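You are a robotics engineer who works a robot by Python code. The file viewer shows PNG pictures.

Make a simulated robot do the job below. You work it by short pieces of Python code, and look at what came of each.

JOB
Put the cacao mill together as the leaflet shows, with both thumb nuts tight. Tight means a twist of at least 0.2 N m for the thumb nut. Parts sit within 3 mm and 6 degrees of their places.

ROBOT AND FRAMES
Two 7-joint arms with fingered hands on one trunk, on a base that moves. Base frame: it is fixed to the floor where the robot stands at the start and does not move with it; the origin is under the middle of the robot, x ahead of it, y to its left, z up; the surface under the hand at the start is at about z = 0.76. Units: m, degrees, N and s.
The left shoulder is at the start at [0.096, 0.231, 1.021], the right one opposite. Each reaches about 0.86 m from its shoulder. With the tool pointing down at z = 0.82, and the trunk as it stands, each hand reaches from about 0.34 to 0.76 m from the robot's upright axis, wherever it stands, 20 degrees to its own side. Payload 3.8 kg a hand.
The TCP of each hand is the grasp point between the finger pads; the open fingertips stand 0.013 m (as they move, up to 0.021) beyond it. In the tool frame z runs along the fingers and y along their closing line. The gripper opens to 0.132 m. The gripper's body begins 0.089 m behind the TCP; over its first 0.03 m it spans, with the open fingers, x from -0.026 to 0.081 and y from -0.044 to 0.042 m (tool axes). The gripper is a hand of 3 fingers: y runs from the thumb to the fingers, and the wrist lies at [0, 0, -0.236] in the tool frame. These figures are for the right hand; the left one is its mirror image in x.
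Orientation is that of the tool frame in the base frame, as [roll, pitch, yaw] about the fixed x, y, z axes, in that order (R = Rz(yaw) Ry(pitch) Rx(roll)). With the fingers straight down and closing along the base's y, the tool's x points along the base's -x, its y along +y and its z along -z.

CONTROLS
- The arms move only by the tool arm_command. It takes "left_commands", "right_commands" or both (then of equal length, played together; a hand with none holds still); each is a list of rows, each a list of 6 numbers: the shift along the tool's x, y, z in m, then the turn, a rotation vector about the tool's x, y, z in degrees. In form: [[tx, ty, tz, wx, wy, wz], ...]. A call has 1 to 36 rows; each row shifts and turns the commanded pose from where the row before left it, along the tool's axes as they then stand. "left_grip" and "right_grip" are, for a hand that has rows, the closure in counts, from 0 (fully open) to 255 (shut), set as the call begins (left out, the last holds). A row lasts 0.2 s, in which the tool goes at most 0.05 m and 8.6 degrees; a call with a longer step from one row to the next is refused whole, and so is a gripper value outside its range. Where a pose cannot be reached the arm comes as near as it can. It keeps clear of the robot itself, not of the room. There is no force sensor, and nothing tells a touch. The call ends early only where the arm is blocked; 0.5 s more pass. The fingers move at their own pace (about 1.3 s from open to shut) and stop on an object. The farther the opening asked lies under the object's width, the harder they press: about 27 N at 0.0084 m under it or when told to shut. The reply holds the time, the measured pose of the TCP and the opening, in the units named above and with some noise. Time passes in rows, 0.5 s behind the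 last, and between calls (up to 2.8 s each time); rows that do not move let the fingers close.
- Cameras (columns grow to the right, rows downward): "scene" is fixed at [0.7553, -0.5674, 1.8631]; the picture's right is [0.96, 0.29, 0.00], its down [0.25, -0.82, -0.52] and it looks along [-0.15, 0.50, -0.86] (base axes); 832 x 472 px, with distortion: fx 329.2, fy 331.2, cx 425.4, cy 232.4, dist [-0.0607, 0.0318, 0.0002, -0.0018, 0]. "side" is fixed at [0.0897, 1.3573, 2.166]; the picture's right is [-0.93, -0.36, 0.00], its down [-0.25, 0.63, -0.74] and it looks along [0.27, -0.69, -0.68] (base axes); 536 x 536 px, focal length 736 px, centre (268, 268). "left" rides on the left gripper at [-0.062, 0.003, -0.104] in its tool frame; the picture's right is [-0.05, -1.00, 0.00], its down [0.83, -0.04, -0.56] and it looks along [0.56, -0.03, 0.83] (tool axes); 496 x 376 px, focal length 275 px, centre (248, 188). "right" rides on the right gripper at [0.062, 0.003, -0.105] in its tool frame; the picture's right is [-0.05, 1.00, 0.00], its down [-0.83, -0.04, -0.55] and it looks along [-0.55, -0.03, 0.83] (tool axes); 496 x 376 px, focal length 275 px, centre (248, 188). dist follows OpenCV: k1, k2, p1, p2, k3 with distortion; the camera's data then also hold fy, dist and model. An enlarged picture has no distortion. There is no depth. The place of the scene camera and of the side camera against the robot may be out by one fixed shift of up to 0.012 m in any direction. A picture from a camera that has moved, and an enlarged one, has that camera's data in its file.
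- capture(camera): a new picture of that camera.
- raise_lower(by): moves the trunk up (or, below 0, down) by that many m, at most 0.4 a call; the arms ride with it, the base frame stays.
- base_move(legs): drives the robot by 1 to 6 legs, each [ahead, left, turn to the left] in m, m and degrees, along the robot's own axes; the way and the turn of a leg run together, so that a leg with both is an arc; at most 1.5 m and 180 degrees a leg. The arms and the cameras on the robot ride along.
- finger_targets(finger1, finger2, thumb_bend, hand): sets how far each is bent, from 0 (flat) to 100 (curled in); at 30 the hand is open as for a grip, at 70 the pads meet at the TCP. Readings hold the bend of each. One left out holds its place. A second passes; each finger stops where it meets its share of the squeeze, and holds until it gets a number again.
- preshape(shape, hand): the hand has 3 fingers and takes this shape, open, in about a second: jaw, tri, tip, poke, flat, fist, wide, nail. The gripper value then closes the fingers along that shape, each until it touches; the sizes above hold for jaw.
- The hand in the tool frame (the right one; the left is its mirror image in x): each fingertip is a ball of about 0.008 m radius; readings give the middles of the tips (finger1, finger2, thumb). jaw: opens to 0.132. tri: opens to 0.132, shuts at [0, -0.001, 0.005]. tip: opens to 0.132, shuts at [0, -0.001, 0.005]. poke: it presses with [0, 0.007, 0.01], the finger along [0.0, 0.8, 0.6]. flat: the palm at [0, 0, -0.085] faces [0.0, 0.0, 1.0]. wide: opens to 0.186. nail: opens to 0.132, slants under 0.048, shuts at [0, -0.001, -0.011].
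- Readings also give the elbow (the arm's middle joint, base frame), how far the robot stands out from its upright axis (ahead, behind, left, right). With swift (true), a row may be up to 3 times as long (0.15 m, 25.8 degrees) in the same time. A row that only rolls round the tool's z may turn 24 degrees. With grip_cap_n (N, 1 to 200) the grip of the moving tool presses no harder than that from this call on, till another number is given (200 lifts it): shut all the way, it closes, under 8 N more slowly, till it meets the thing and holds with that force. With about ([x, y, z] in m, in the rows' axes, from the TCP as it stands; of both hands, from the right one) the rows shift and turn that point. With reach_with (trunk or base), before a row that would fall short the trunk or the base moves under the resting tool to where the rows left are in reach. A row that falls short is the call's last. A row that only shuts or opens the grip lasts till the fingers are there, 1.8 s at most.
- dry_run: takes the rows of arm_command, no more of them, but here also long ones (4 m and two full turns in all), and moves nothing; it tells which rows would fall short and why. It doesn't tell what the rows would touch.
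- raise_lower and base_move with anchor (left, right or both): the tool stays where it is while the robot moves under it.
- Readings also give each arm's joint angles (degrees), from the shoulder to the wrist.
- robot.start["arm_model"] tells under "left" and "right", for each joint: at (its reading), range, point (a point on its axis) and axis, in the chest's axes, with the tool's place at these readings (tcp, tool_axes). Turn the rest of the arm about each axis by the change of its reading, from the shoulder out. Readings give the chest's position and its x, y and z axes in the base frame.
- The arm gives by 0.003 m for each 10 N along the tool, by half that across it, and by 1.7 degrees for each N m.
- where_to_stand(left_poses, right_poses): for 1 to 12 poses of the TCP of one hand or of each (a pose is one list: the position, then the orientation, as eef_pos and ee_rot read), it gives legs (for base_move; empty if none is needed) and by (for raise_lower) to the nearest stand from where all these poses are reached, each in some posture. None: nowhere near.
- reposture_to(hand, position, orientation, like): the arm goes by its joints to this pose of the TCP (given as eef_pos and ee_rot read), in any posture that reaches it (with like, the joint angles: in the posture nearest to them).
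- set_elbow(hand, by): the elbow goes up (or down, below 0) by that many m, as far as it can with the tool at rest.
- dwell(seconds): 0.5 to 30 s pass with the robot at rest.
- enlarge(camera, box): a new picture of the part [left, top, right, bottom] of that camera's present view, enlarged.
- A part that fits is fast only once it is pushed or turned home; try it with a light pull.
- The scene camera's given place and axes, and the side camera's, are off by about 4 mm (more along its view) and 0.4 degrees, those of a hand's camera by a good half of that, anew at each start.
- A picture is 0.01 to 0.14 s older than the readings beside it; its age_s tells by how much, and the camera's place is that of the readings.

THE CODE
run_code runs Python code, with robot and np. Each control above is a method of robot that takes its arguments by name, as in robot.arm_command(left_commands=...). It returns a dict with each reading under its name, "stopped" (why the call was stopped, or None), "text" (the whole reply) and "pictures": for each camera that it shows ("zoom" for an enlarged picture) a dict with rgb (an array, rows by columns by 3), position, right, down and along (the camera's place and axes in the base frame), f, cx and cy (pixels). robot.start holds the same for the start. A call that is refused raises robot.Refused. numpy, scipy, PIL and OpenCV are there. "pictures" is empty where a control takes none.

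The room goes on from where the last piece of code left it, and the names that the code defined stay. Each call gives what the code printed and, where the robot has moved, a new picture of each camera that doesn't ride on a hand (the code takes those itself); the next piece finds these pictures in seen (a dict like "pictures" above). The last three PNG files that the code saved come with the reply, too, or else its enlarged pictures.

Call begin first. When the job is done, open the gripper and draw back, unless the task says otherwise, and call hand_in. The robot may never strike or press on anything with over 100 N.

Request:
begin()

```text
The code runs in /workdir/runs/start0.
t: 0.0
left_eef_pos: [0.464, 0.2052, 1.1347]
left_ee_rot: [-179.9, 0.1, -179.9]
left_width: 0.1314
left_shape: jaw
left_bend: [30.0, 30.0, 30.0]
left_fingertips: [[-0.0123, 0.0744, 0.0043], [0.0116, 0.0738, 0.0043], [0.0004, -0.0743, 0.0036]]
left_joint angles: [168.5, 69.8, -94.2, 81.5, -52.2, 115.2, -38.4]
left_elbow: [0.2838, 0.3931, 1.2304]
right_eef_pos: [0.4766, -0.2109, 1.1205]
right_ee_rot: [-179.9, 0.1, 179.9]
right_width: 0.132
right_shape: jaw
right_bend: [30.0, 30.0, 30.0]
right_fingertips: [[0.0116, 0.0735, 0.0043], [-0.0122, 0.074, 0.0051], [0.0, -0.0754, 0.0039]]
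right_joint angles: [163.7, 70.5, -90.0, 82.0, 124.8, -115.2, -38.6]
right_elbow: [0.2943, -0.4007, 1.2137]
trunk travel left (down, up): [-0.3, 0.182]
robot x, y, heading: [-0.0031, 0.0054, -0.1]
stands out: [0.551, 0.289, 0.467, 0.47]
chest position: [0.0544, 0.0004, 1.0024]
chest axes: [[0.8433, 0.0, -0.5375], [0.0, 1.0, 0.0], [0.5375, 0.0, 0.8433]]
at 0 s; pictures: scene, side
```

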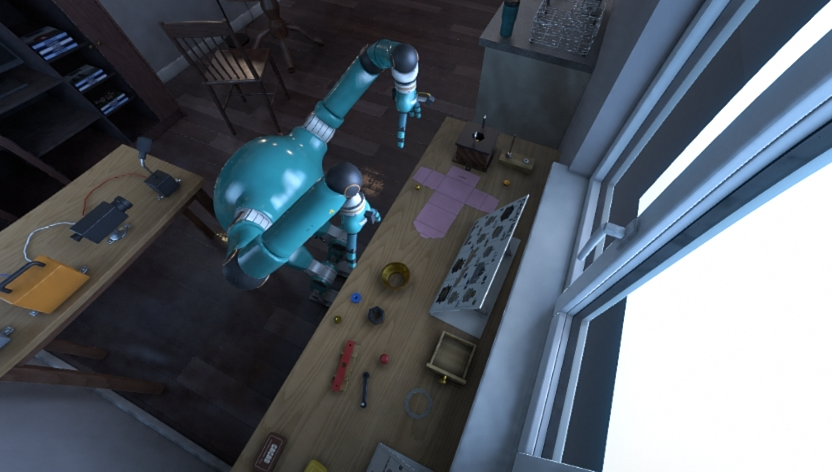

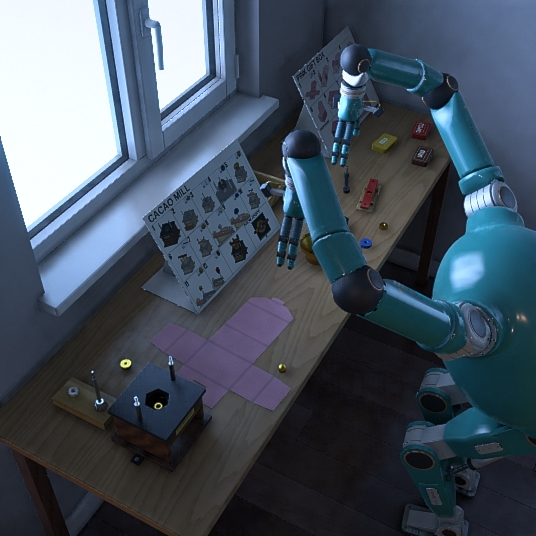

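```python
from PIL import Image
import cv2, json
def save(p,name,scale=1):
    im=Image.fromarray(p['rgb'] if isinstance(p,dict) else p)
    if scale!=1: im=im.resize((int(im.width*scale),int(im.height*scale)),Image.LANCZOS)
    im.save(name)
print(robot.start.keys())
print(robot.start['arm_model'])
r=robot.enlarge(camera='side',box=[135,130,295,320]); print(r['text']); save(r['pictures']['zoom'],'a.png'); print(r['pictures']['zoom']['rgb'].shape)
r=robot.capture(camera='left'); save(r['pictures']['left'],'b.png',2)
r=robot.capture(camera='right'); save(r['pictures']['right'],'c.png',2)
print({k:v for k,v in r['pictures']['right'].items() if k!='rgb'})
```

```text
dict_keys(['stopped', 'text', 't', 'left_eef_pos', 'left_ee_rot', 'left_width', 'left_shape', 'left_bend', 'left_fingertips', 'left_joint angles', 'left_elbow', 'right_eef_pos', 'right_ee_rot', 'right_width', 'right_shape', 'right_bend', 'right_fingertips', 'right_joint angles', 'right_elbow', 'trunk travel left (down, up)', 'robot x, y, heading', 'stands out', 'chest position', 'chest axes', 'pictures', 'arm_model'])
{'left': {'at': [168.51, 69.79, -94.24, 81.54, -52.18, 115.16, -38.45], 'range': [[-66.0, 170.0], [-23.0, 147.0], [-147.0, 147.0], [2.0, 144.0], [-164.0, 164.0], [-115.0, 115.0], [-172.0, 172.0]], 'point': [[0.02, 0.1739, 0.0], [0.0241, 0.231, 0.0386], [0.0358, 0.2874, 0.1163], [0.0699, 0.3952, 0.3138], [0.0958, 0.3482, 0.3979], [0.1455, 0.2047, 0.5316], [0.1751, 0.2047, 0.4853]], 'axis': [[0.0, -0.9553, -0.2955], [-0.98, -0.0589, 0.1903], [-0.121, -0.5831, -0.8034], [0.9656, 0.1186, -0.2315], [-0.2456, 0.7092, -0.6609], [0.6599, 0.6217, 0.4219], [-0.5383, -0.0006, 0.8428]], 'slides': [False, False, False, False, False, False, False], 'tcp': [0.2727, 0.2048, 0.3324], 'tool_axes': [[-0.8428, 0.0001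, -0.5383], [-0.0002, 1.0, 0.0006], [0.5383, 0.0006, -0.8428]]}, 'right': {'at': [163.67, 70.53, -90.03, 82.01, 124.8, -115.17, -38.64], 'range': [[-66.0, 170.0], [-23.0, 147.0], [-147.0, 147.0], [2.0, 144.0], [-164.0, 164.0], [-115.0, 115.0], [-172.0, 172.0]], 'point': [[0.02, -0.1739, 0.0], [0.0257, -0.2311, 0.0382], [0.042, -0.2889, 0.1141], [0.0866, -0.4, 0.3076], [0.1141, -0.3534, 0.3914], [0.1641, -0.2104, 0.5255], [0.1938, -0.2104, 0.4791]], 'axis': [[0.0, -0.9553, 0.2955], [0.9597, -0.0831, -0.2686], [0.1679, -0.5971, 0.7844], [-0.9595, 0.0836, 0.269], [0.2473, 0.707, 0.6625], [0.6583, -0.6244, 0.4206], [0.5384, -0.0001, -0.8427]], 'slides': [False, False, False, False, False, False, False], 'tcp': [0.2914, -0.2104, 0.3263], 'tool_axes': [[-0.8427, -0.0001, -0.5384], [0.0, 1.0, -0.0001], [0.5384, -0.0001, -0.8427]]}}
2.82 times; it has an f, cx and cy of its own
(536, 536, 3)
{'position': array([ 0.4142, -0.2071,  1.2255]), 'right': array([ 5.260e-02,  9.987e-01, -2.000e-04]), 'down': array([ 0.8308, -0.0436,  0.5547]), 'along': array([ 0.554 , -0.0294, -0.8321]), 'f': 275.4, 'cx': 248.0, 'cy': 188.0, 'age_s': 0.025}
at 0 s; pictures: a.png, b.png, c.png
```

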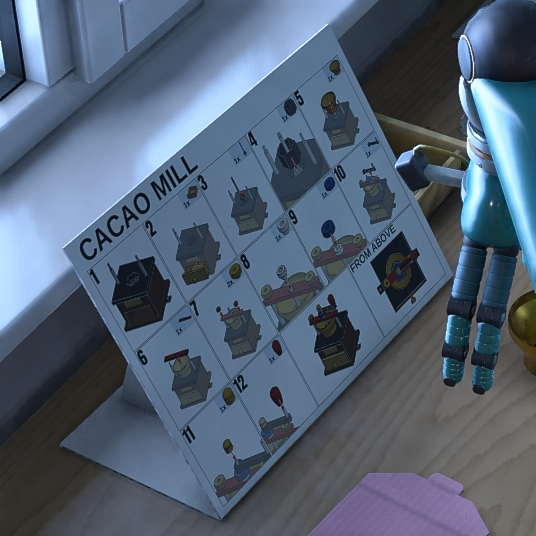

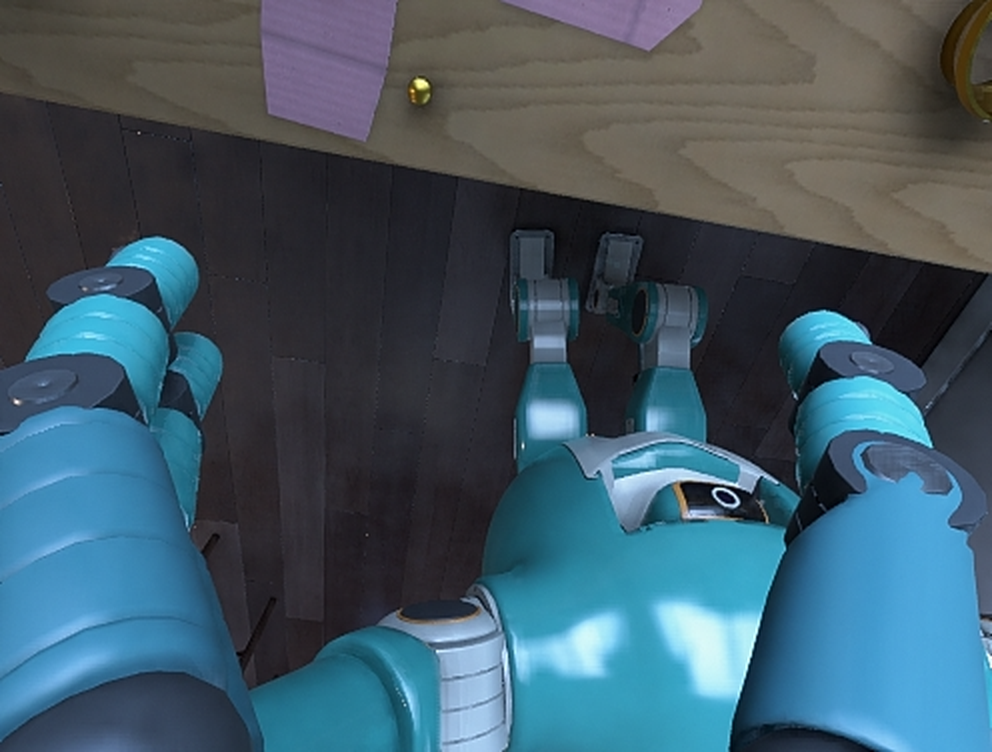

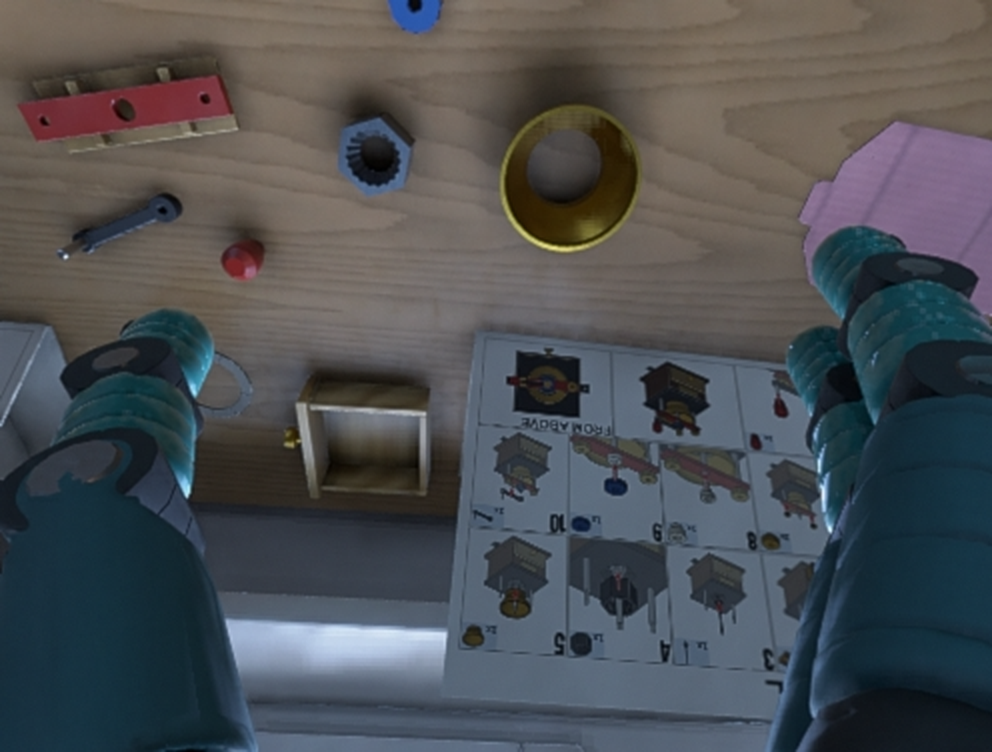

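```python
from scipy.spatial.transform import Rotation as Rot
np.set_printoptions(precision=4,suppress=True)
S={'last':robot.start}
def upd(r):
    if 'right_eef_pos' in r: S['last']=r
    return r
def pose(h):
    r=S['last']; return np.array(r[h+'_eef_pos']), Rot.from_euler('xyz',r[h+'_ee_rot'],degrees=True).as_matrix()
def ray(p,u,v):
    x=(u-p['cx'])/p['f']; y=(v-p['cy'])/p.get('fy',p['f'])
    if p.get('dist') is not None:
        K=np.array([[p['f'],0,p['cx']],[0,p.get('fy',p['f']),p['cy']],[0,0,1]])
        x,y=cv2.undistortPoints(np.array([[[u,v]]],float),K,np.array(p['dist'],float))[0,0]
    d=np.array(p['right'])*x+np.array(p['down'])*y+np.array(p['along'])
    return np.array(p['position']), d/np.linalg.norm(d)
def onz(p,u,v,z):
    o,d=ray(p,u,v); return o+d*(z-o[2])/d[2]
def proj(p,X):
    X=np.array(X,float)-np.array(p['position'])
    x=X@np.array(p['right']);y=X@np.array(p['down']);z=X@np.array(p['along'])
    x=x/z;y=y/z
    if p.get('dist') is not None:
        k1,k2,p1,p2,k3=p['dist']; r2=x*x+y*y; c=1+k1*r2+k2*r2*r2+k3*r2**3
        x,y=x*c+2*p1*x*y+p2*(r2+2*x*x), y*c+p1*(r2+2*y*y)+2*p2*x*y
    return np.stack([p['cx']+p['f']*x,p['cy']+p.get('fy',p['f'])*y],-1)
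def tri(obs):
    A=np.zeros((3,3));b=np.zeros(3);rs=[]
    for p,u,v in obs:
        o,d=ray(p,u,v);M=np.eye(3)-np.outer(d,d);A+=M;b+=M@o;rs.append((o,M))
    X=np.linalg.solve(A,b)
    return X,[float(np.linalg.norm(M@(X-o))) for o,M in rs]
def zoom(cam,box,name=None,scale=1,rot=0):
    p=robot.enlarge(camera=cam,box=[int(b) for b in box])['pictures']['zoom']
    if name: save(np.ascontiguousarray(np.rot90(p['rgb'],rot)),name,scale)
    return p
def cap(cam,name=None,scale=2):
    p=robot.capture(camera=cam)['pictures'][cam]
    if name: save(p,name,scale)
    return p
print({k:v for k,v in robot.start['pictures']['scene'].items() if k!='rgb'})
p=zoom('side',[145,170,225,250],'a.png',1.7)
p=zoom('side',[165,225,255,315],'b.png',1.7)
p=zoom('right',[225,160,425,340],'c.png',2,2)
print(p['rgb'].shape)
```

```text
{'position': array([ 0.7553, -0.5674,  1.8631]), 'right': array([0.9577, 0.2879, 0.    ]), 'down': array([ 0.2464, -0.8196, -0.5173]), 'along': array([-0.1489,  0.4954, -0.8558]), 'f': 329.2, 'cx': 425.4, 'cy': 232.4, 'fy': 331.2, 'dist': array([-0.0607,  0.0318,  0.0002, -0.0018,  0.    ]), 'model': 'radial', 'age_s': 0.046}
(376, 496, 3)
at 0 s; pictures: a.png, b.png, c.png
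```

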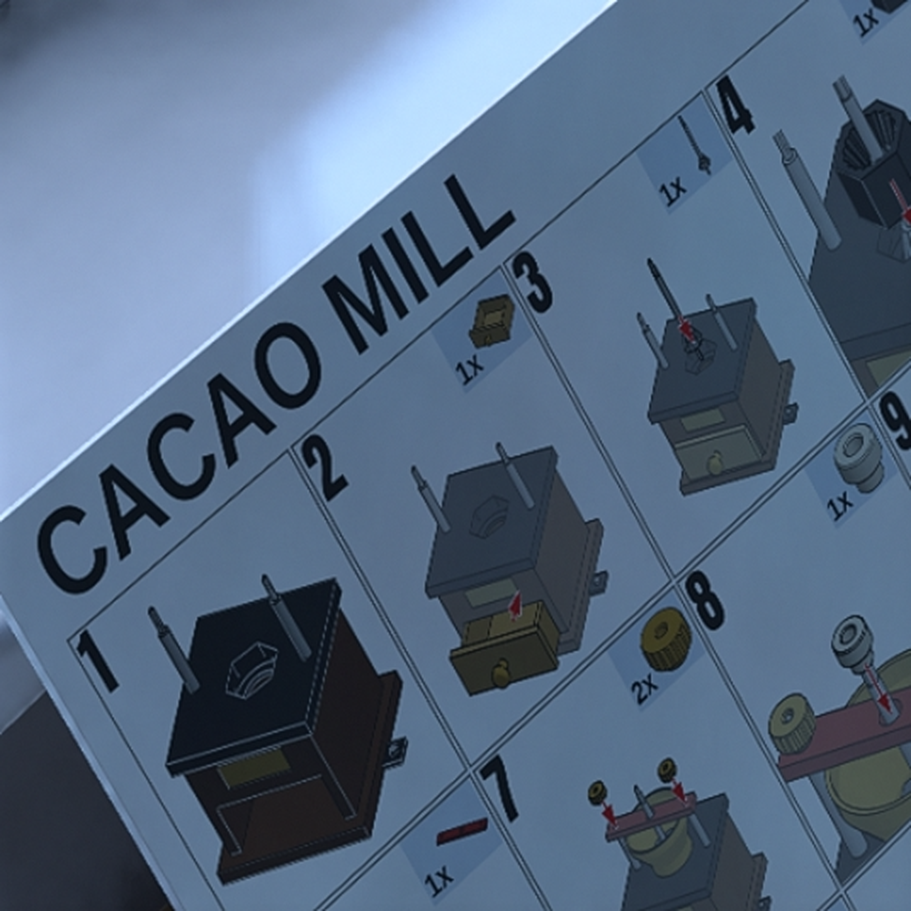

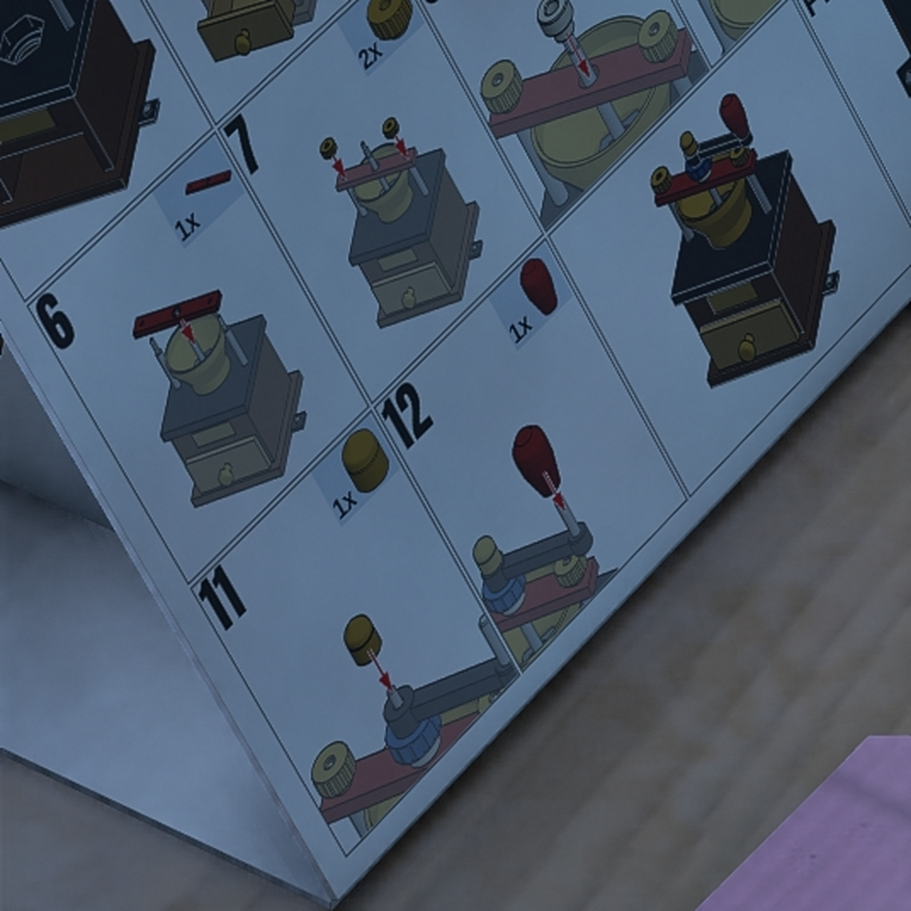

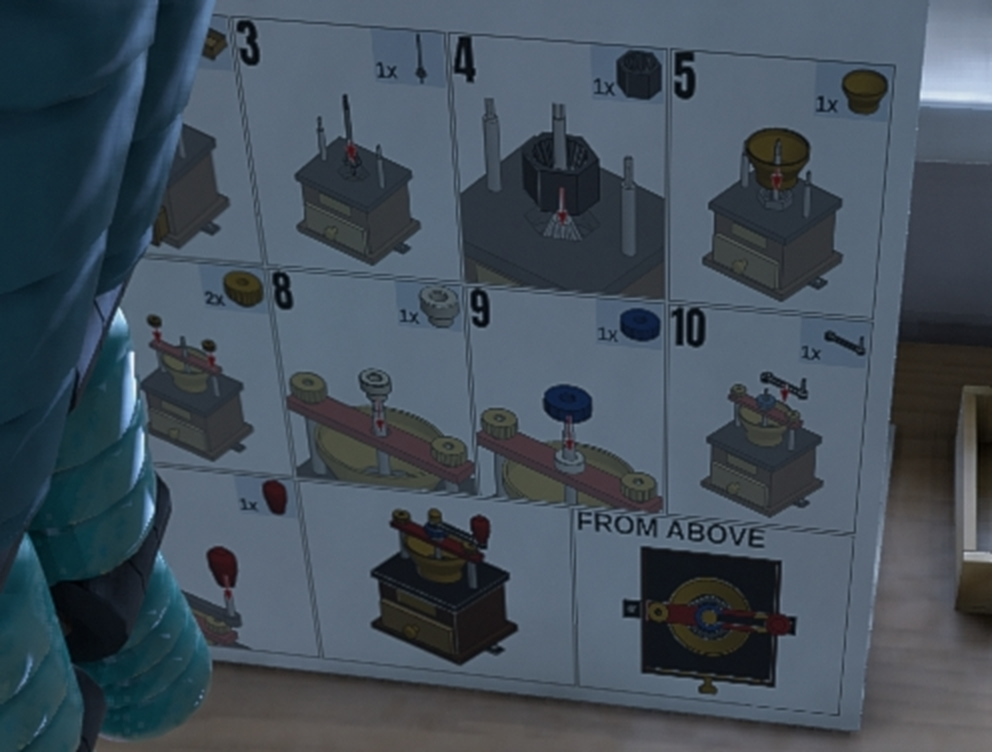

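```python
p=zoom('right',[232,160,312,220],'a.png',2,2)
p=zoom('right',[275,205,375,280],'b.png',2,2)
p=zoom('right',[228,250,338,332],'c.png',2,2)
```

```text
at 0 s; pictures: a.png, b.png, c.png
```

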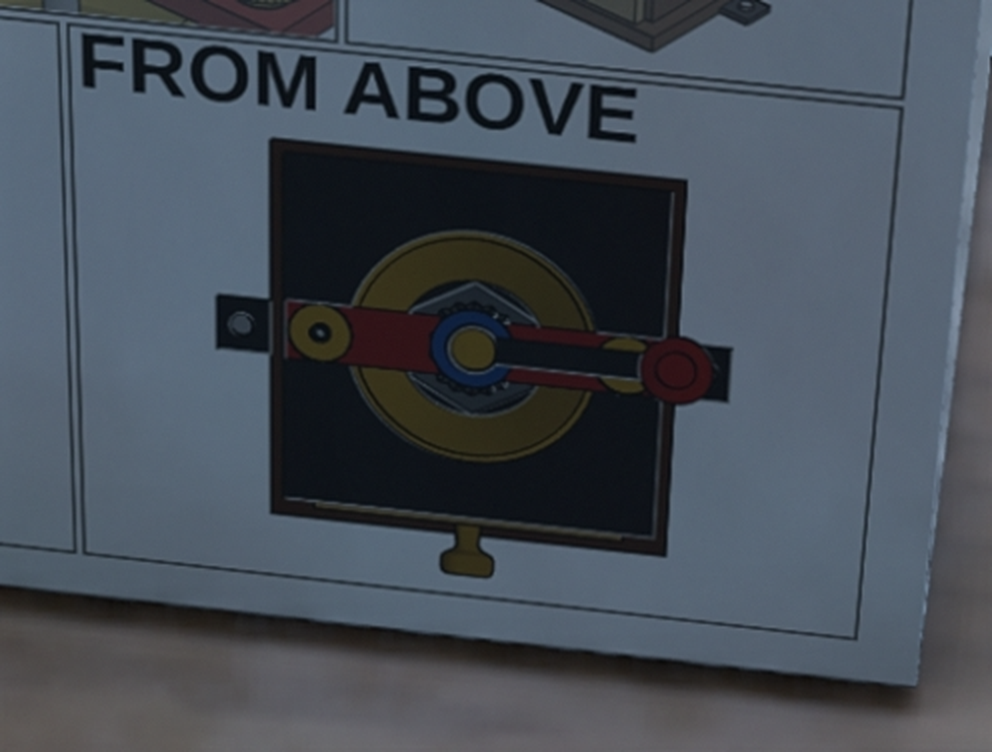

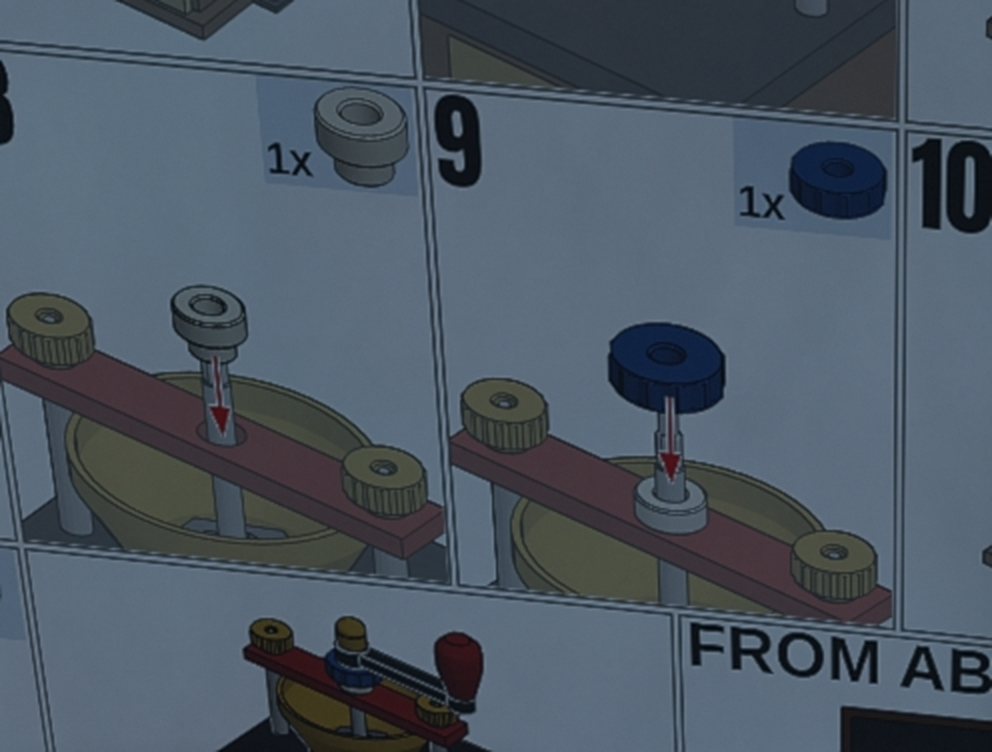

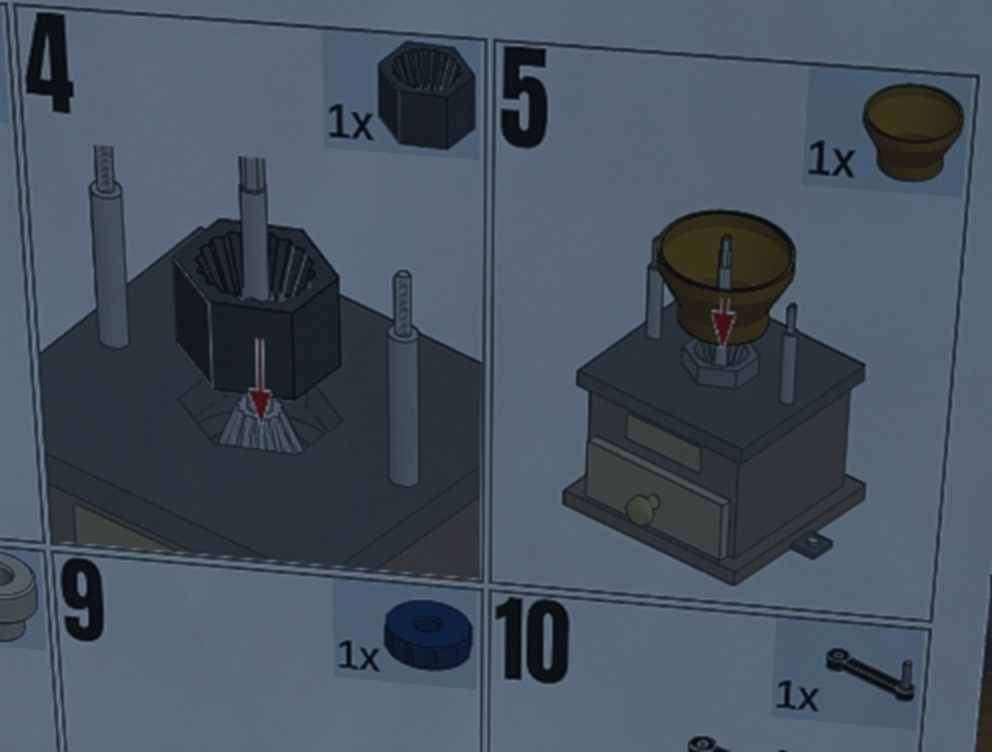

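```python
p=zoom('side',[40,330,220,510],'a.png',1.8)
p=zoom('scene',[400,110,570,210],'b.png',1.3)
p=zoom('scene',[270,255,560,425],'c.png',1.5)
```

```text
at 0 s; pictures: a.png, b.png, c.png
```

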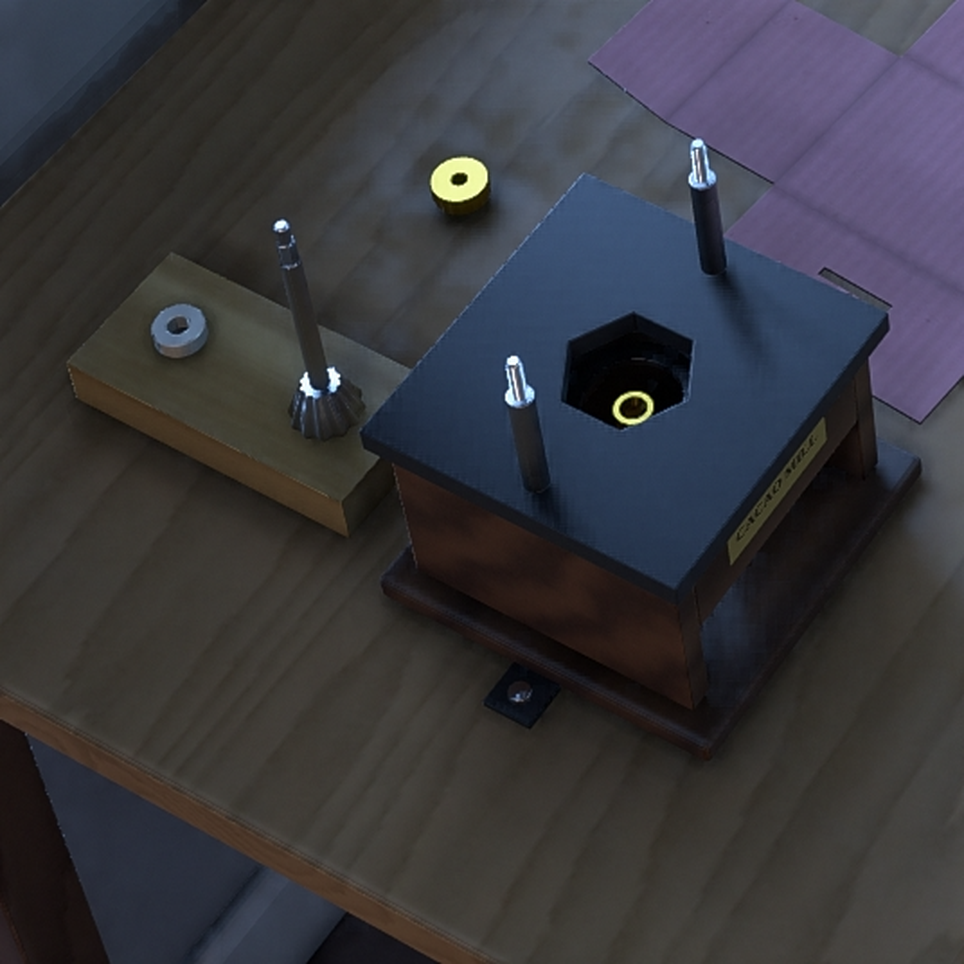

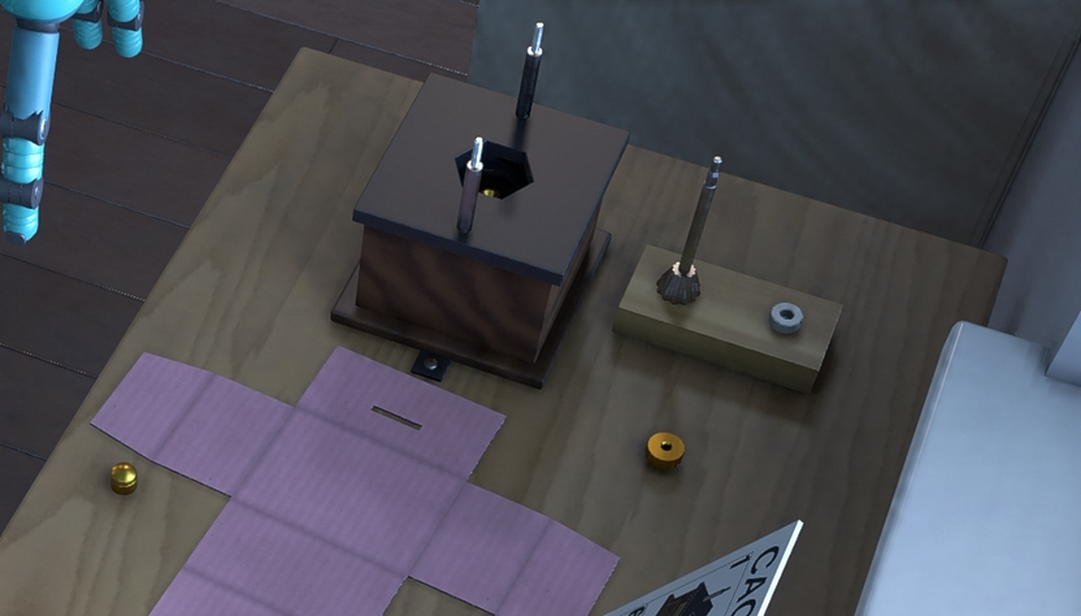

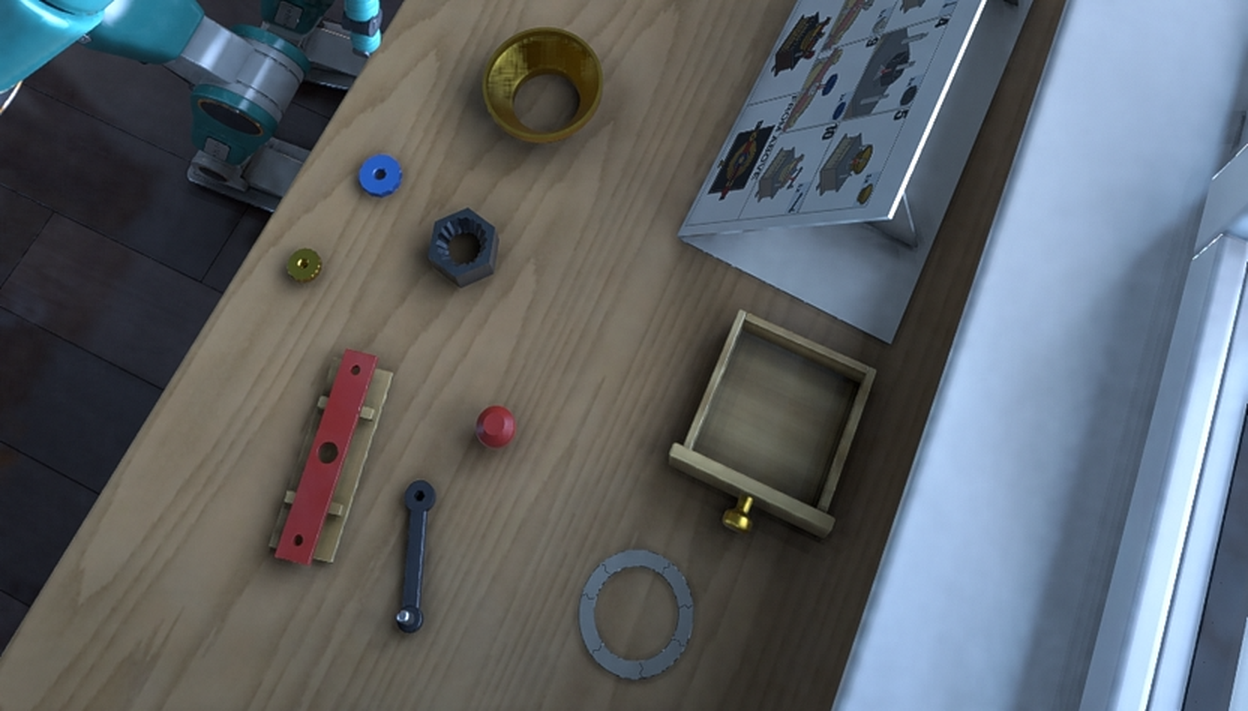

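```python
pa=zoom('side',[40,330,220,510]); pb=zoom('scene',[400,110,570,210]); pc=zoom('scene',[270,255,560,425])
print(pa['rgb'].shape,pb['rgb'].shape,pc['rgb'].shape)
def T(a,b):
    X,e=tri([(pa,a[0]/1.8,a[1]/1.8),(pb,b[0]/1.3,b[1]/1.3)]); return X,np.round(e,4)
for n,a,b in [('postL',(513,358),(539,24)),('postR',(698,142),(478,140)),('postLbase',(538,486),(523,115)),('postRbase',(713,268),(465,229)),('shaft',(281,223),(717,158)),('bush',(178,325),(787,314)),('nut1',(459,178),(666,446)),
  ('top FL',(680,590),(430,73)),('top FR',(889,315),(354,209)),('top BR',(585,173),(560,272)),('top BL',(361,433),(630,130)),('screw',(519,691),None),('pinkcorner',(921,421),(143,352)),('pinkcorner2',(589,63),(620,557))]:
    if b: print(n,*T(a,b))
for n,u,v,z in [('hopper',543,85,0.80),('blue',380,174,0.77),('nut2',304,264,0.77),('ring',464,243,0.785),('bridge',328,452,0.78),('bridgeA',355,370,0.78),('bridgeB',298,540,0.78),('knob',495,425,0.79),('crankhub',420,495,0.77),('crankpin',409,619,0.77),('drawer',775,425,0.79),('drknob',737,518,0.78),('greyring',636,614,0.76),('edge1',270,215,.76),('edge2',0,655,.76),('leaf',680,236,.76),('leaf2',890,342,.76)]:
    print(n,onz(pc,u/1.5,v/1.5,z))
print('cap',onz(pb,123/1.3,475/1.3,0.77))
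for n,u,v in [('c1',302,48),('c2',1005,255),('e',0,540)]: print(n,onz(pb,u/1.3,v/1.3,0.76))
```

```text
(536, 536, 3) (474, 832, 3) (474, 832, 3)
postL [0.6751 0.5897 0.9543] [0.0047 0.0047]
postR [0.6591 0.4668 0.9533] [0.0045 0.0045]
postLbase [0.6752 0.5908 0.8743] [0.0039 0.0039]
postRbase [0.6601 0.4676 0.8741] [0.0042 0.0042]
shaft [0.8141 0.5398 0.9157] [0.005 0.005]
bush [0.8933 0.5295 0.8   ] [0.005 0.005]
nut1 [0.8314 0.3994 0.781 ] [0.005 0.005]
top FL [0.6011 0.6139 0.8749] [0.0035 0.0035]
top FR [0.582  0.4634 0.8746] [0.0039 0.0039]
top BR [0.7313 0.4439 0.8772] [0.005 0.005]
top BL [0.7518 0.5954 0.8764] [0.0041 0.0041]
pinkcorner [0.5163 0.4158 0.7731] [0.0754 0.0754]
pinkcorner2 [0.8177 0.3053 0.7669] [0.0043 0.0043]
hopper [ 0.5208 -0.1514  0.8   ]
blue [ 0.4091 -0.2565  0.77  ]
nut2 [ 0.3797 -0.3456  0.77  ]
ring [ 0.5023 -0.2954  0.785 ]
bridge [ 0.4608 -0.4738  0.78  ]
bridgeA [ 0.4562 -0.4126  0.78  ]
bridgeB [ 0.4647 -0.5359  0.78  ]
knob [ 0.5765 -0.4207  0.79  ]
crankhub [ 0.5367 -0.481   0.77  ]
crankpin [ 0.5604 -0.56    0.77  ]
drawer [ 0.7793 -0.3597  0.79  ]
drknob [ 0.7688 -0.429   0.78  ]
greyring [ 0.7155 -0.5094  0.76  ]
edge1 [ 0.3314 -0.3137  0.76  ]
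edge2 [ 0.2864 -0.6656  0.76  ]
leaf [ 0.667  -0.2316  0.76  ]
leaf2 [ 0.8527 -0.2662  0.76  ]
cap [0.468  0.2712 0.77  ]
c1 [0.4721 0.7483 0.76  ]
c2 [1.0445 0.676  0.76  ]
e [0.4012 0.1998 0.76  ]
at 0 s; pictures: 014_zoom.png, 015_zoom.png, 016_zoom.png
```

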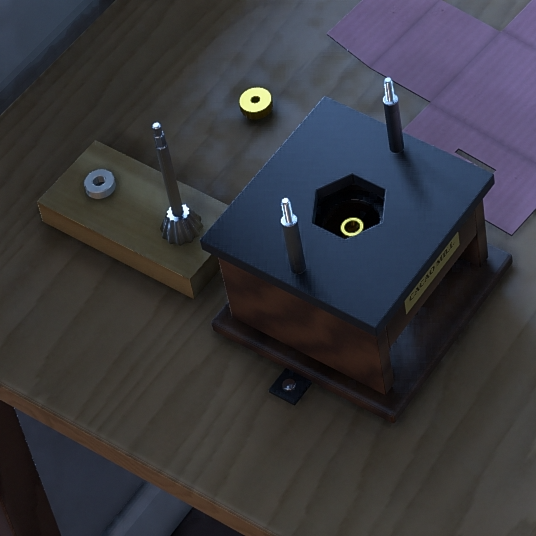

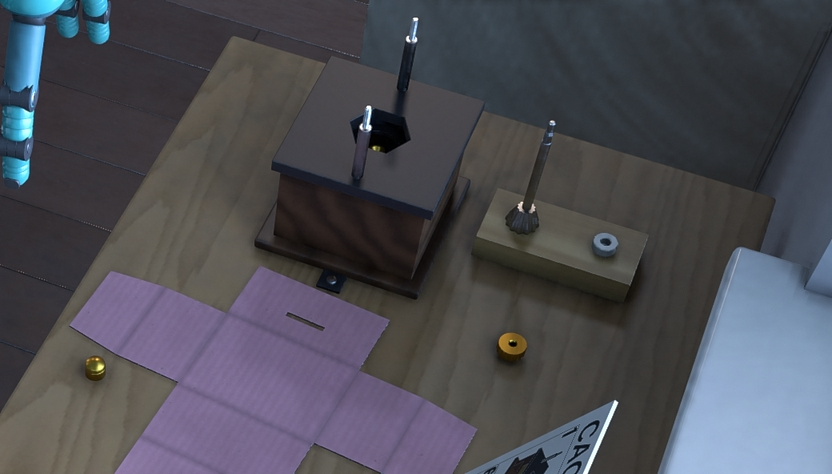

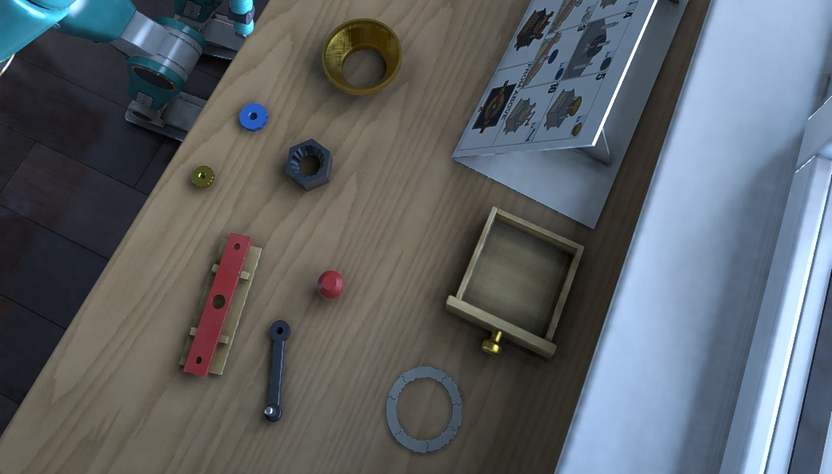

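```python
import time,datetime
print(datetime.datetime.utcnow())
for i in range(4):
    r=upd(robot.dwell(seconds=0.5)); print(r['t'],r['right_eef_pos'],r['right_ee_rot'],r['robot x, y, heading'],r['left_eef_pos'])
for sh in ['tri','tip','nail','jaw']:
    r=upd(robot.preshape(shape=sh,hand='right'))
    for g in [0,100,150,200,230,255]:
        r=upd(robot.arm_command(right_commands=[[0]*6],right_grip=g))
        print(sh,g,r['t'],r['right_width'],r['right_bend'],r['right_fingertips'])
print(r['text'])
print(r['pictures'].keys())
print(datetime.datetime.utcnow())
```

```text
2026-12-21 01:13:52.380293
0.5 [0.4765, -0.2109, 1.1205] [-179.9, 0.1, 179.9] [-0.0031, 0.0054, -0.1] [0.4641, 0.2052, 1.1346]
1.0 [0.4766, -0.2109, 1.1205] [-179.9, 0.1, 179.9] [-0.0031, 0.0054, -0.1] [0.4641, 0.2052, 1.1347]
1.5 [0.4766, -0.2109, 1.1205] [-179.9, 0.1, 179.9] [-0.0031, 0.0054, -0.1] [0.4641, 0.2052, 1.1347]
2.0 [0.4766, -0.2109, 1.1205] [-179.9, 0.1, 179.9] [-0.0031, 0.0054, -0.1] [0.4641, 0.2052, 1.1347]
tri 0 3.2 0.132 [30.0, 30.0, 30.0] [[0.0116, 0.0735, 0.0043], [-0.0122, 0.074, 0.0051], [0.0, -0.0754, 0.0039]]
tri 100 5.1 0.0803 [46.0, 46.0, 46.0] [[0.0122, 0.0474, 0.0061], [-0.0127, 0.047, 0.0057], [0.0005, -0.048, 0.004]]
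tri 150 6.5 0.0542 [54.0, 54.0, 54.0] [[0.0126, 0.0345, 0.0054], [-0.0116, 0.0345, 0.0057], [-0.0007, -0.0358, 0.0025]]
tri 200 7.8 0.0287 [62.0, 62.0, 61.0] [[0.0123, 0.0213, 0.0051], [-0.0121, 0.0209, 0.0056], [-0.0005, -0.023, 0.0041]]
tri 230 8.9 0.0133 [68.0, 68.0, 67.0] [[0.0122, 0.012, 0.0042], [-0.0118, 0.0122, 0.0039], [0.0007, -0.0103, 0.0021]]
tri 255 10.0 0.0 [72.0, 72.0, 71.0] [[0.0116, 0.003, 0.0048], [-0.0126, 0.0031, 0.004], [0.0002, -0.0037, 0.0017]]
tip 0 11.3 0.132 [30.0, 30.0, 30.0] [[0.0128, 0.0731, 0.0056], [-0.0111, 0.0727, 0.0063], [0.0006, -0.0745, 0.0038]]
tip 100 12.9 0.0765 [48.0, 48.0, 46.0] [[0.0121, 0.0436, 0.0063], [-0.0122, 0.0436, 0.0058], [0.0001, -0.0457, 0.0055]]
tip 150 14.0 0.0514 [55.0, 55.0, 54.0] [[0.0122, 0.0331, 0.005], [-0.0124, 0.0332, 0.0048], [-0.0001, -0.0351, 0.0045]]
tip 200 15.3 0.0284 [62.0, 62.0, 61.0] [[0.0123, 0.0209, 0.0047], [-0.0115, 0.0205, 0.0056], [-0.0003, -0.0222, 0.004]]
tip 230 16.5 0.0147 [67.0, 67.0, 66.0] [[0.0112, 0.0133, 0.0045], [-0.0121, 0.0128, 0.0037], [0.0008, -0.0134, 0.0031]]
tip 255 17.6 0.0 [72.0, 72.0, 70.0] [[0.0119, 0.0043, 0.0041], [-0.0122, 0.0036, 0.0032], [-0.0005, -0.0027, 0.0029]]
nail 0 19.1 0.1317 [30.0, 30.0, 30.0] [[0.0123, 0.0742, 0.0049], [-0.0118, 0.0741, 0.0051], [0.0002, -0.0749, 0.0038]]
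nail 100 20.7 0.0794 [46.0, 46.0, 46.0] [[0.0123, 0.0466, 0.006], [-0.0118, 0.0475, 0.0049], [-0.0003, -0.0491, 0.0048]]
nail 150 22.2 0.0548 [56.0, 56.0, 42.0] [[0.0121, 0.034, -0.0058], [-0.0118, 0.0339, -0.0058], [-0.0006, -0.0354, -0.0063]]
nail 200 23.2 0.0299 [66.0, 66.0, 51.0] [[0.0123, 0.022, -0.0111], [-0.0119, 0.0217, -0.01], [0.0007, -0.023, -0.0125]]
nail 230 24.5 0.0125 [73.0, 73.0, 56.0] [[0.0116, 0.0126, -0.0124], [-0.0126, 0.0123, -0.0118], [0.0001, -0.0146, -0.0134]]
nail 255 25.6 0.0001 [77.0, 77.0, 89.0] [[0.0122, 0.0021, -0.0121], [-0.0114, 0.0028, -0.0118], [0.0, -0.0037, -0.0149]]
jaw 0 26.9 0.1319 [30.0, 30.0, 30.0] [[0.0122, 0.074, 0.0057], [-0.0121, 0.0744, 0.0045], [-0.0006, -0.0747, 0.0037]]
jaw 100 28.8 0.0792 [46.0, 46.0, 46.0] [[0.0118, 0.0481, 0.0045], [-0.0125, 0.0485, 0.0051], [-0.0003, -0.0496, 0.0046]]
jaw 150 29.9 0.0501 [55.0, 55.0, 55.0] [[0.0131, 0.0332, 0.0054], [-0.0116, 0.0327, 0.0052], [0.0012, -0.0346, 0.0038]]
jaw 200 31.4 0.0276 [61.0, 61.0, 62.0] [[0.0112, 0.0218, 0.0049], [-0.0123, 0.0219, 0.0042], [0.0001, -0.0222, 0.0036]]
jaw 230 32.7 0.0109 [69.0, 69.0, 67.0] [[0.0114, 0.0101, 0.0042], [-0.0119, 0.0101, 0.004], [-0.0007, -0.0095, 0.0023]]
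jaw 255 33.8 0.0 [73.0, 73.0, 73.0] [[0.0115, 0.0021, 0.003], [-0.0119, 0.0025, 0.0031], [-0.0007, -0.0005, 0.0012]]
t: 33.8
left_eef_pos: [0.4641, 0.2052, 1.1347]
left_ee_rot: [-179.9, 0.1, -179.9]
left_width: 0.1314
left_shape: jaw
left_bend: [30.0, 30.0, 30.0]
left_fingertips: [[-0.0123, 0.0744, 0.0043], [0.0116, 0.0738, 0.0043], [0.0004, -0.0743, 0.0036]]
left_joint angles: [168.5, 69.8, -94.2, 81.5, -52.2, 115.2, -38.5]
left_elbow: [0.2838, 0.3931, 1.2304]
right_eef_pos: [0.4766, -0.2109, 1.1205]
right_ee_rot: [-179.9, 0.1, 179.9]
right_width: 0.0
right_shape: jaw
right_bend: [73.0, 73.0, 73.0]
right_fingertips: [[0.0115, 0.0021, 0.003], [-0.0119, 0.0025, 0.0031], [-0.0007, -0.0005, 0.0012]]
right_joint angles: [163.7, 70.5, -90.0, 82.0, 124.8, -115.2, -38.6]
right_elbow: [0.2943, -0.4007, 1.2137]
right joints allow a turn about the tool's z of: [210.0, -130.0]
trunk travel left (down, up): [-0.3, 0.182]
robot x, y, heading: [-0.0031, 0.0054, -0.1]
stands out: [0.551, 0.289, 0.467, 0.47]
chest position: [0.0544, 0.0004, 1.0024]
chest axes: [[0.8432, 0.0, -0.5375], [0.0, 1.0, 0.0], [0.5375, 0.0, 0.8432]]
dict_keys([])
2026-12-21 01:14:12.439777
at 34 s; pictures: scene, side
```

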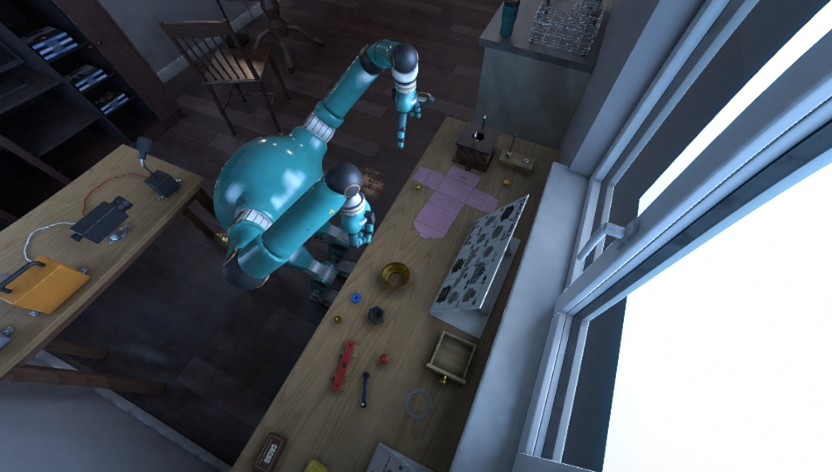

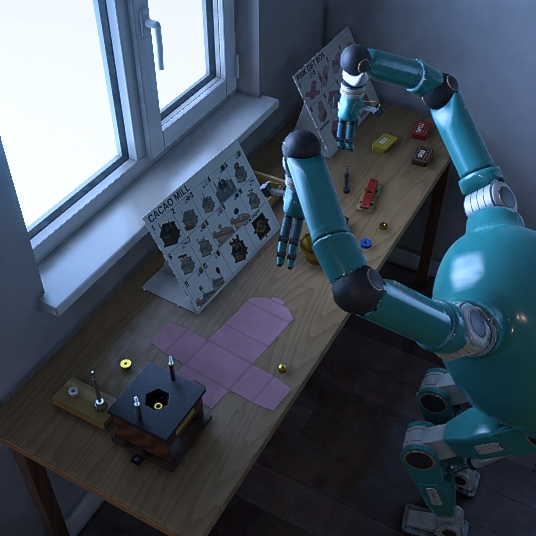

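```python
TH=np.radians(-7.4)
Nn=np.array([np.cos(TH),np.sin(TH),0]);Uu=np.array([-np.sin(TH),np.cos(TH),0]);Z=np.array([0,0,1.])
def Rz(a): return Rot.from_euler('z',a,degrees=True).as_matrix()
def Ry(a): return Rot.from_euler('y',a,degrees=True).as_matrix()
def Rx(a): return Rot.from_euler('x',a,degrees=True).as_matrix()
RD=np.diag([-1.,1,-1])
def down(yaw=0,tilt=0):
    # yaw about base z; tilt>0 swings the fingers toward tool -x (ahead at yaw 0)
    return Rz(yaw)@Ry(-tilt)@RD
def rows_to(p0,R0,p1,R1,step=0.03,astep=6,n=None):
    rv=Rot.from_matrix(R0.T@R1).as_rotvec(); ang=np.degrees(np.linalg.norm(rv))
    if n is None: n=max(1,int(np.ceil(np.linalg.norm(p1-p0)/step-1e-9)),int(np.ceil(ang/astep-1e-9)))
    rows=[]
    for i in range(n):
        Ri=R0@Rot.from_rotvec(rv*i/n).as_matrix()
        rows.append([float(x) for x in list(Ri.T@(p1-p0)/n)+list(np.degrees(rv)/n)])
    return rows
def send(h,rows,grip=None,**kw):
    r=None
    for i in range(0,len(rows),36):
        a={h+'_commands':rows[i:i+36]}
        if grip is not None: a[h+'_grip']=int(grip)
        r=upd(robot.arm_command(**a,**kw))
        if r['stopped']: print('STOPPED:',r['stopped']); break
    return r
def err(h,p1,R1):
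    p,R=pose(h); return (p-p1)*1000, np.degrees(Rot.from_matrix(R@R1.T).as_rotvec())
def move(h,p1,R1=None,step=0.03,astep=6,grip=None,fix=1,quiet=False,**kw):
    p0,R0=pose(h); p1=np.array(p1,float)
    if R1 is None: R1=R0
    r=send(h,rows_to(p0,R0,p1,R1,step,astep),grip,**kw)
    for k in range(fix):
        e,a=err(h,p1,R1)
        if r['stopped'] or np.linalg.norm(e)>8 or np.linalg.norm(a)>3: break
        if np.linalg.norm(e)<0.25 and np.linalg.norm(a)<0.15: break
        p0,R0=pose(h); r=send(h,rows_to(p0,R0,p1,R1,step,astep))
    e,a=err(h,p1,R1)
    if not quiet or np.linalg.norm(e)>2: print(h,'at',pose(h)[0],'err mm',np.round(e,1),'deg',np.round(a,1),'J',r[h+'_joint angles'],'w',r[h+'_width'])
    return r
def dry(h,p1,R1):
    p0,R0=pose(h); rows=rows_to(p0,R0,np.array(p1,float),R1,0.05,8)
    if len(rows)>36: rows=rows_to(p0,R0,np.array(p1,float),R1,n=36)
    print(robot.dry_run(**{h+'_commands':rows})['text'])
def grip(h,g,**kw):
    r=upd(robot.arm_command(**{h+'_commands':[[0]*6],h+'_grip':int(g)},**kw)); return r
def gw(w): return int(np.clip(round(255*(1-w/0.132)),0,255))
def tohand(x): return x
p=cap('right','a.png'); p=zoom('right',[170,110,330,230],'b.png',2)
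dry('right',[0.45,-0.36,0.93],down(0))
r=move('right',[0.45,-0.36,0.93],down(0),grip=0,fix=0)
r=move('right',[0.45,-0.36,0.93],down(0),fix=0)
print(r['text'])
p=cap('right','c.png')
```

```text
every row is in reach
right fingertips at the last pose, as now bent (base frame): [[0.438, -0.357, 0.927], [0.462, -0.357, 0.927], [0.45, -0.36, 0.929]]
right at [ 0.4488 -0.36    0.9285] err mm [-1.2  0.  -1.5] deg [ 0.  -0.  -0.1] J [145.2, 102.4, -94.6, 111.1, 110.9, -98.1, -51.1] w 0.1312
right at [ 0.45   -0.3598  0.9291] err mm [ 0.   0.2 -0.9] deg [-0.1 -0.1 -0.1] J [145.3, 102.0, -94.5, 110.7, 110.9, -98.3, -51.1] w 0.1312
t: 36.7
left_eef_pos: [0.4641, 0.2053, 1.1347]
left_ee_rot: [-179.9, 0.1, -179.9]
left_width: 0.1314
left_shape: jaw
left_bend: [30.0, 30.0, 30.0]
left_fingertips: [[-0.0123, 0.0744, 0.0043], [0.0116, 0.0738, 0.0043], [0.0004, -0.0743, 0.0036]]
left_joint angles: [168.6, 69.8, -94.2, 81.5, -52.2, 115.2, -38.5]
left_elbow: [0.2838, 0.3931, 1.2304]
right_eef_pos: [0.45, -0.3598, 0.9291]
right_ee_rot: [-179.9, 0.1, 179.9]
right_width: 0.1312
right_shape: jaw
right_bend: [30.0, 30.0, 30.0]
right_fingertips: [[0.0123, 0.0725, 0.0055], [-0.0124, 0.0731, 0.005], [0.0, -0.0745, 0.0039]]
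right_joint angles: [145.3, 102.0, -94.5, 110.7, 110.9, -98.3, -51.1]
right_elbow: [0.2034, -0.5218, 1.1114]
right joints allow a turn about the tool's z of: [220.0, -120.0]
trunk travel left (down, up): [-0.3, 0.182]
robot x, y, heading: [-0.0031, 0.0054, -0.1]
stands out: [0.551, 0.289, 0.467, 0.596]
chest position: [0.0545, 0.0004, 1.0021]
chest axes: [[0.843, 0.0, -0.5379], [0.0, 1.0, 0.0], [0.5379, 0.0, 0.843]]
at 37 s; pictures: scene, side, a.png, b.png, c.png
```

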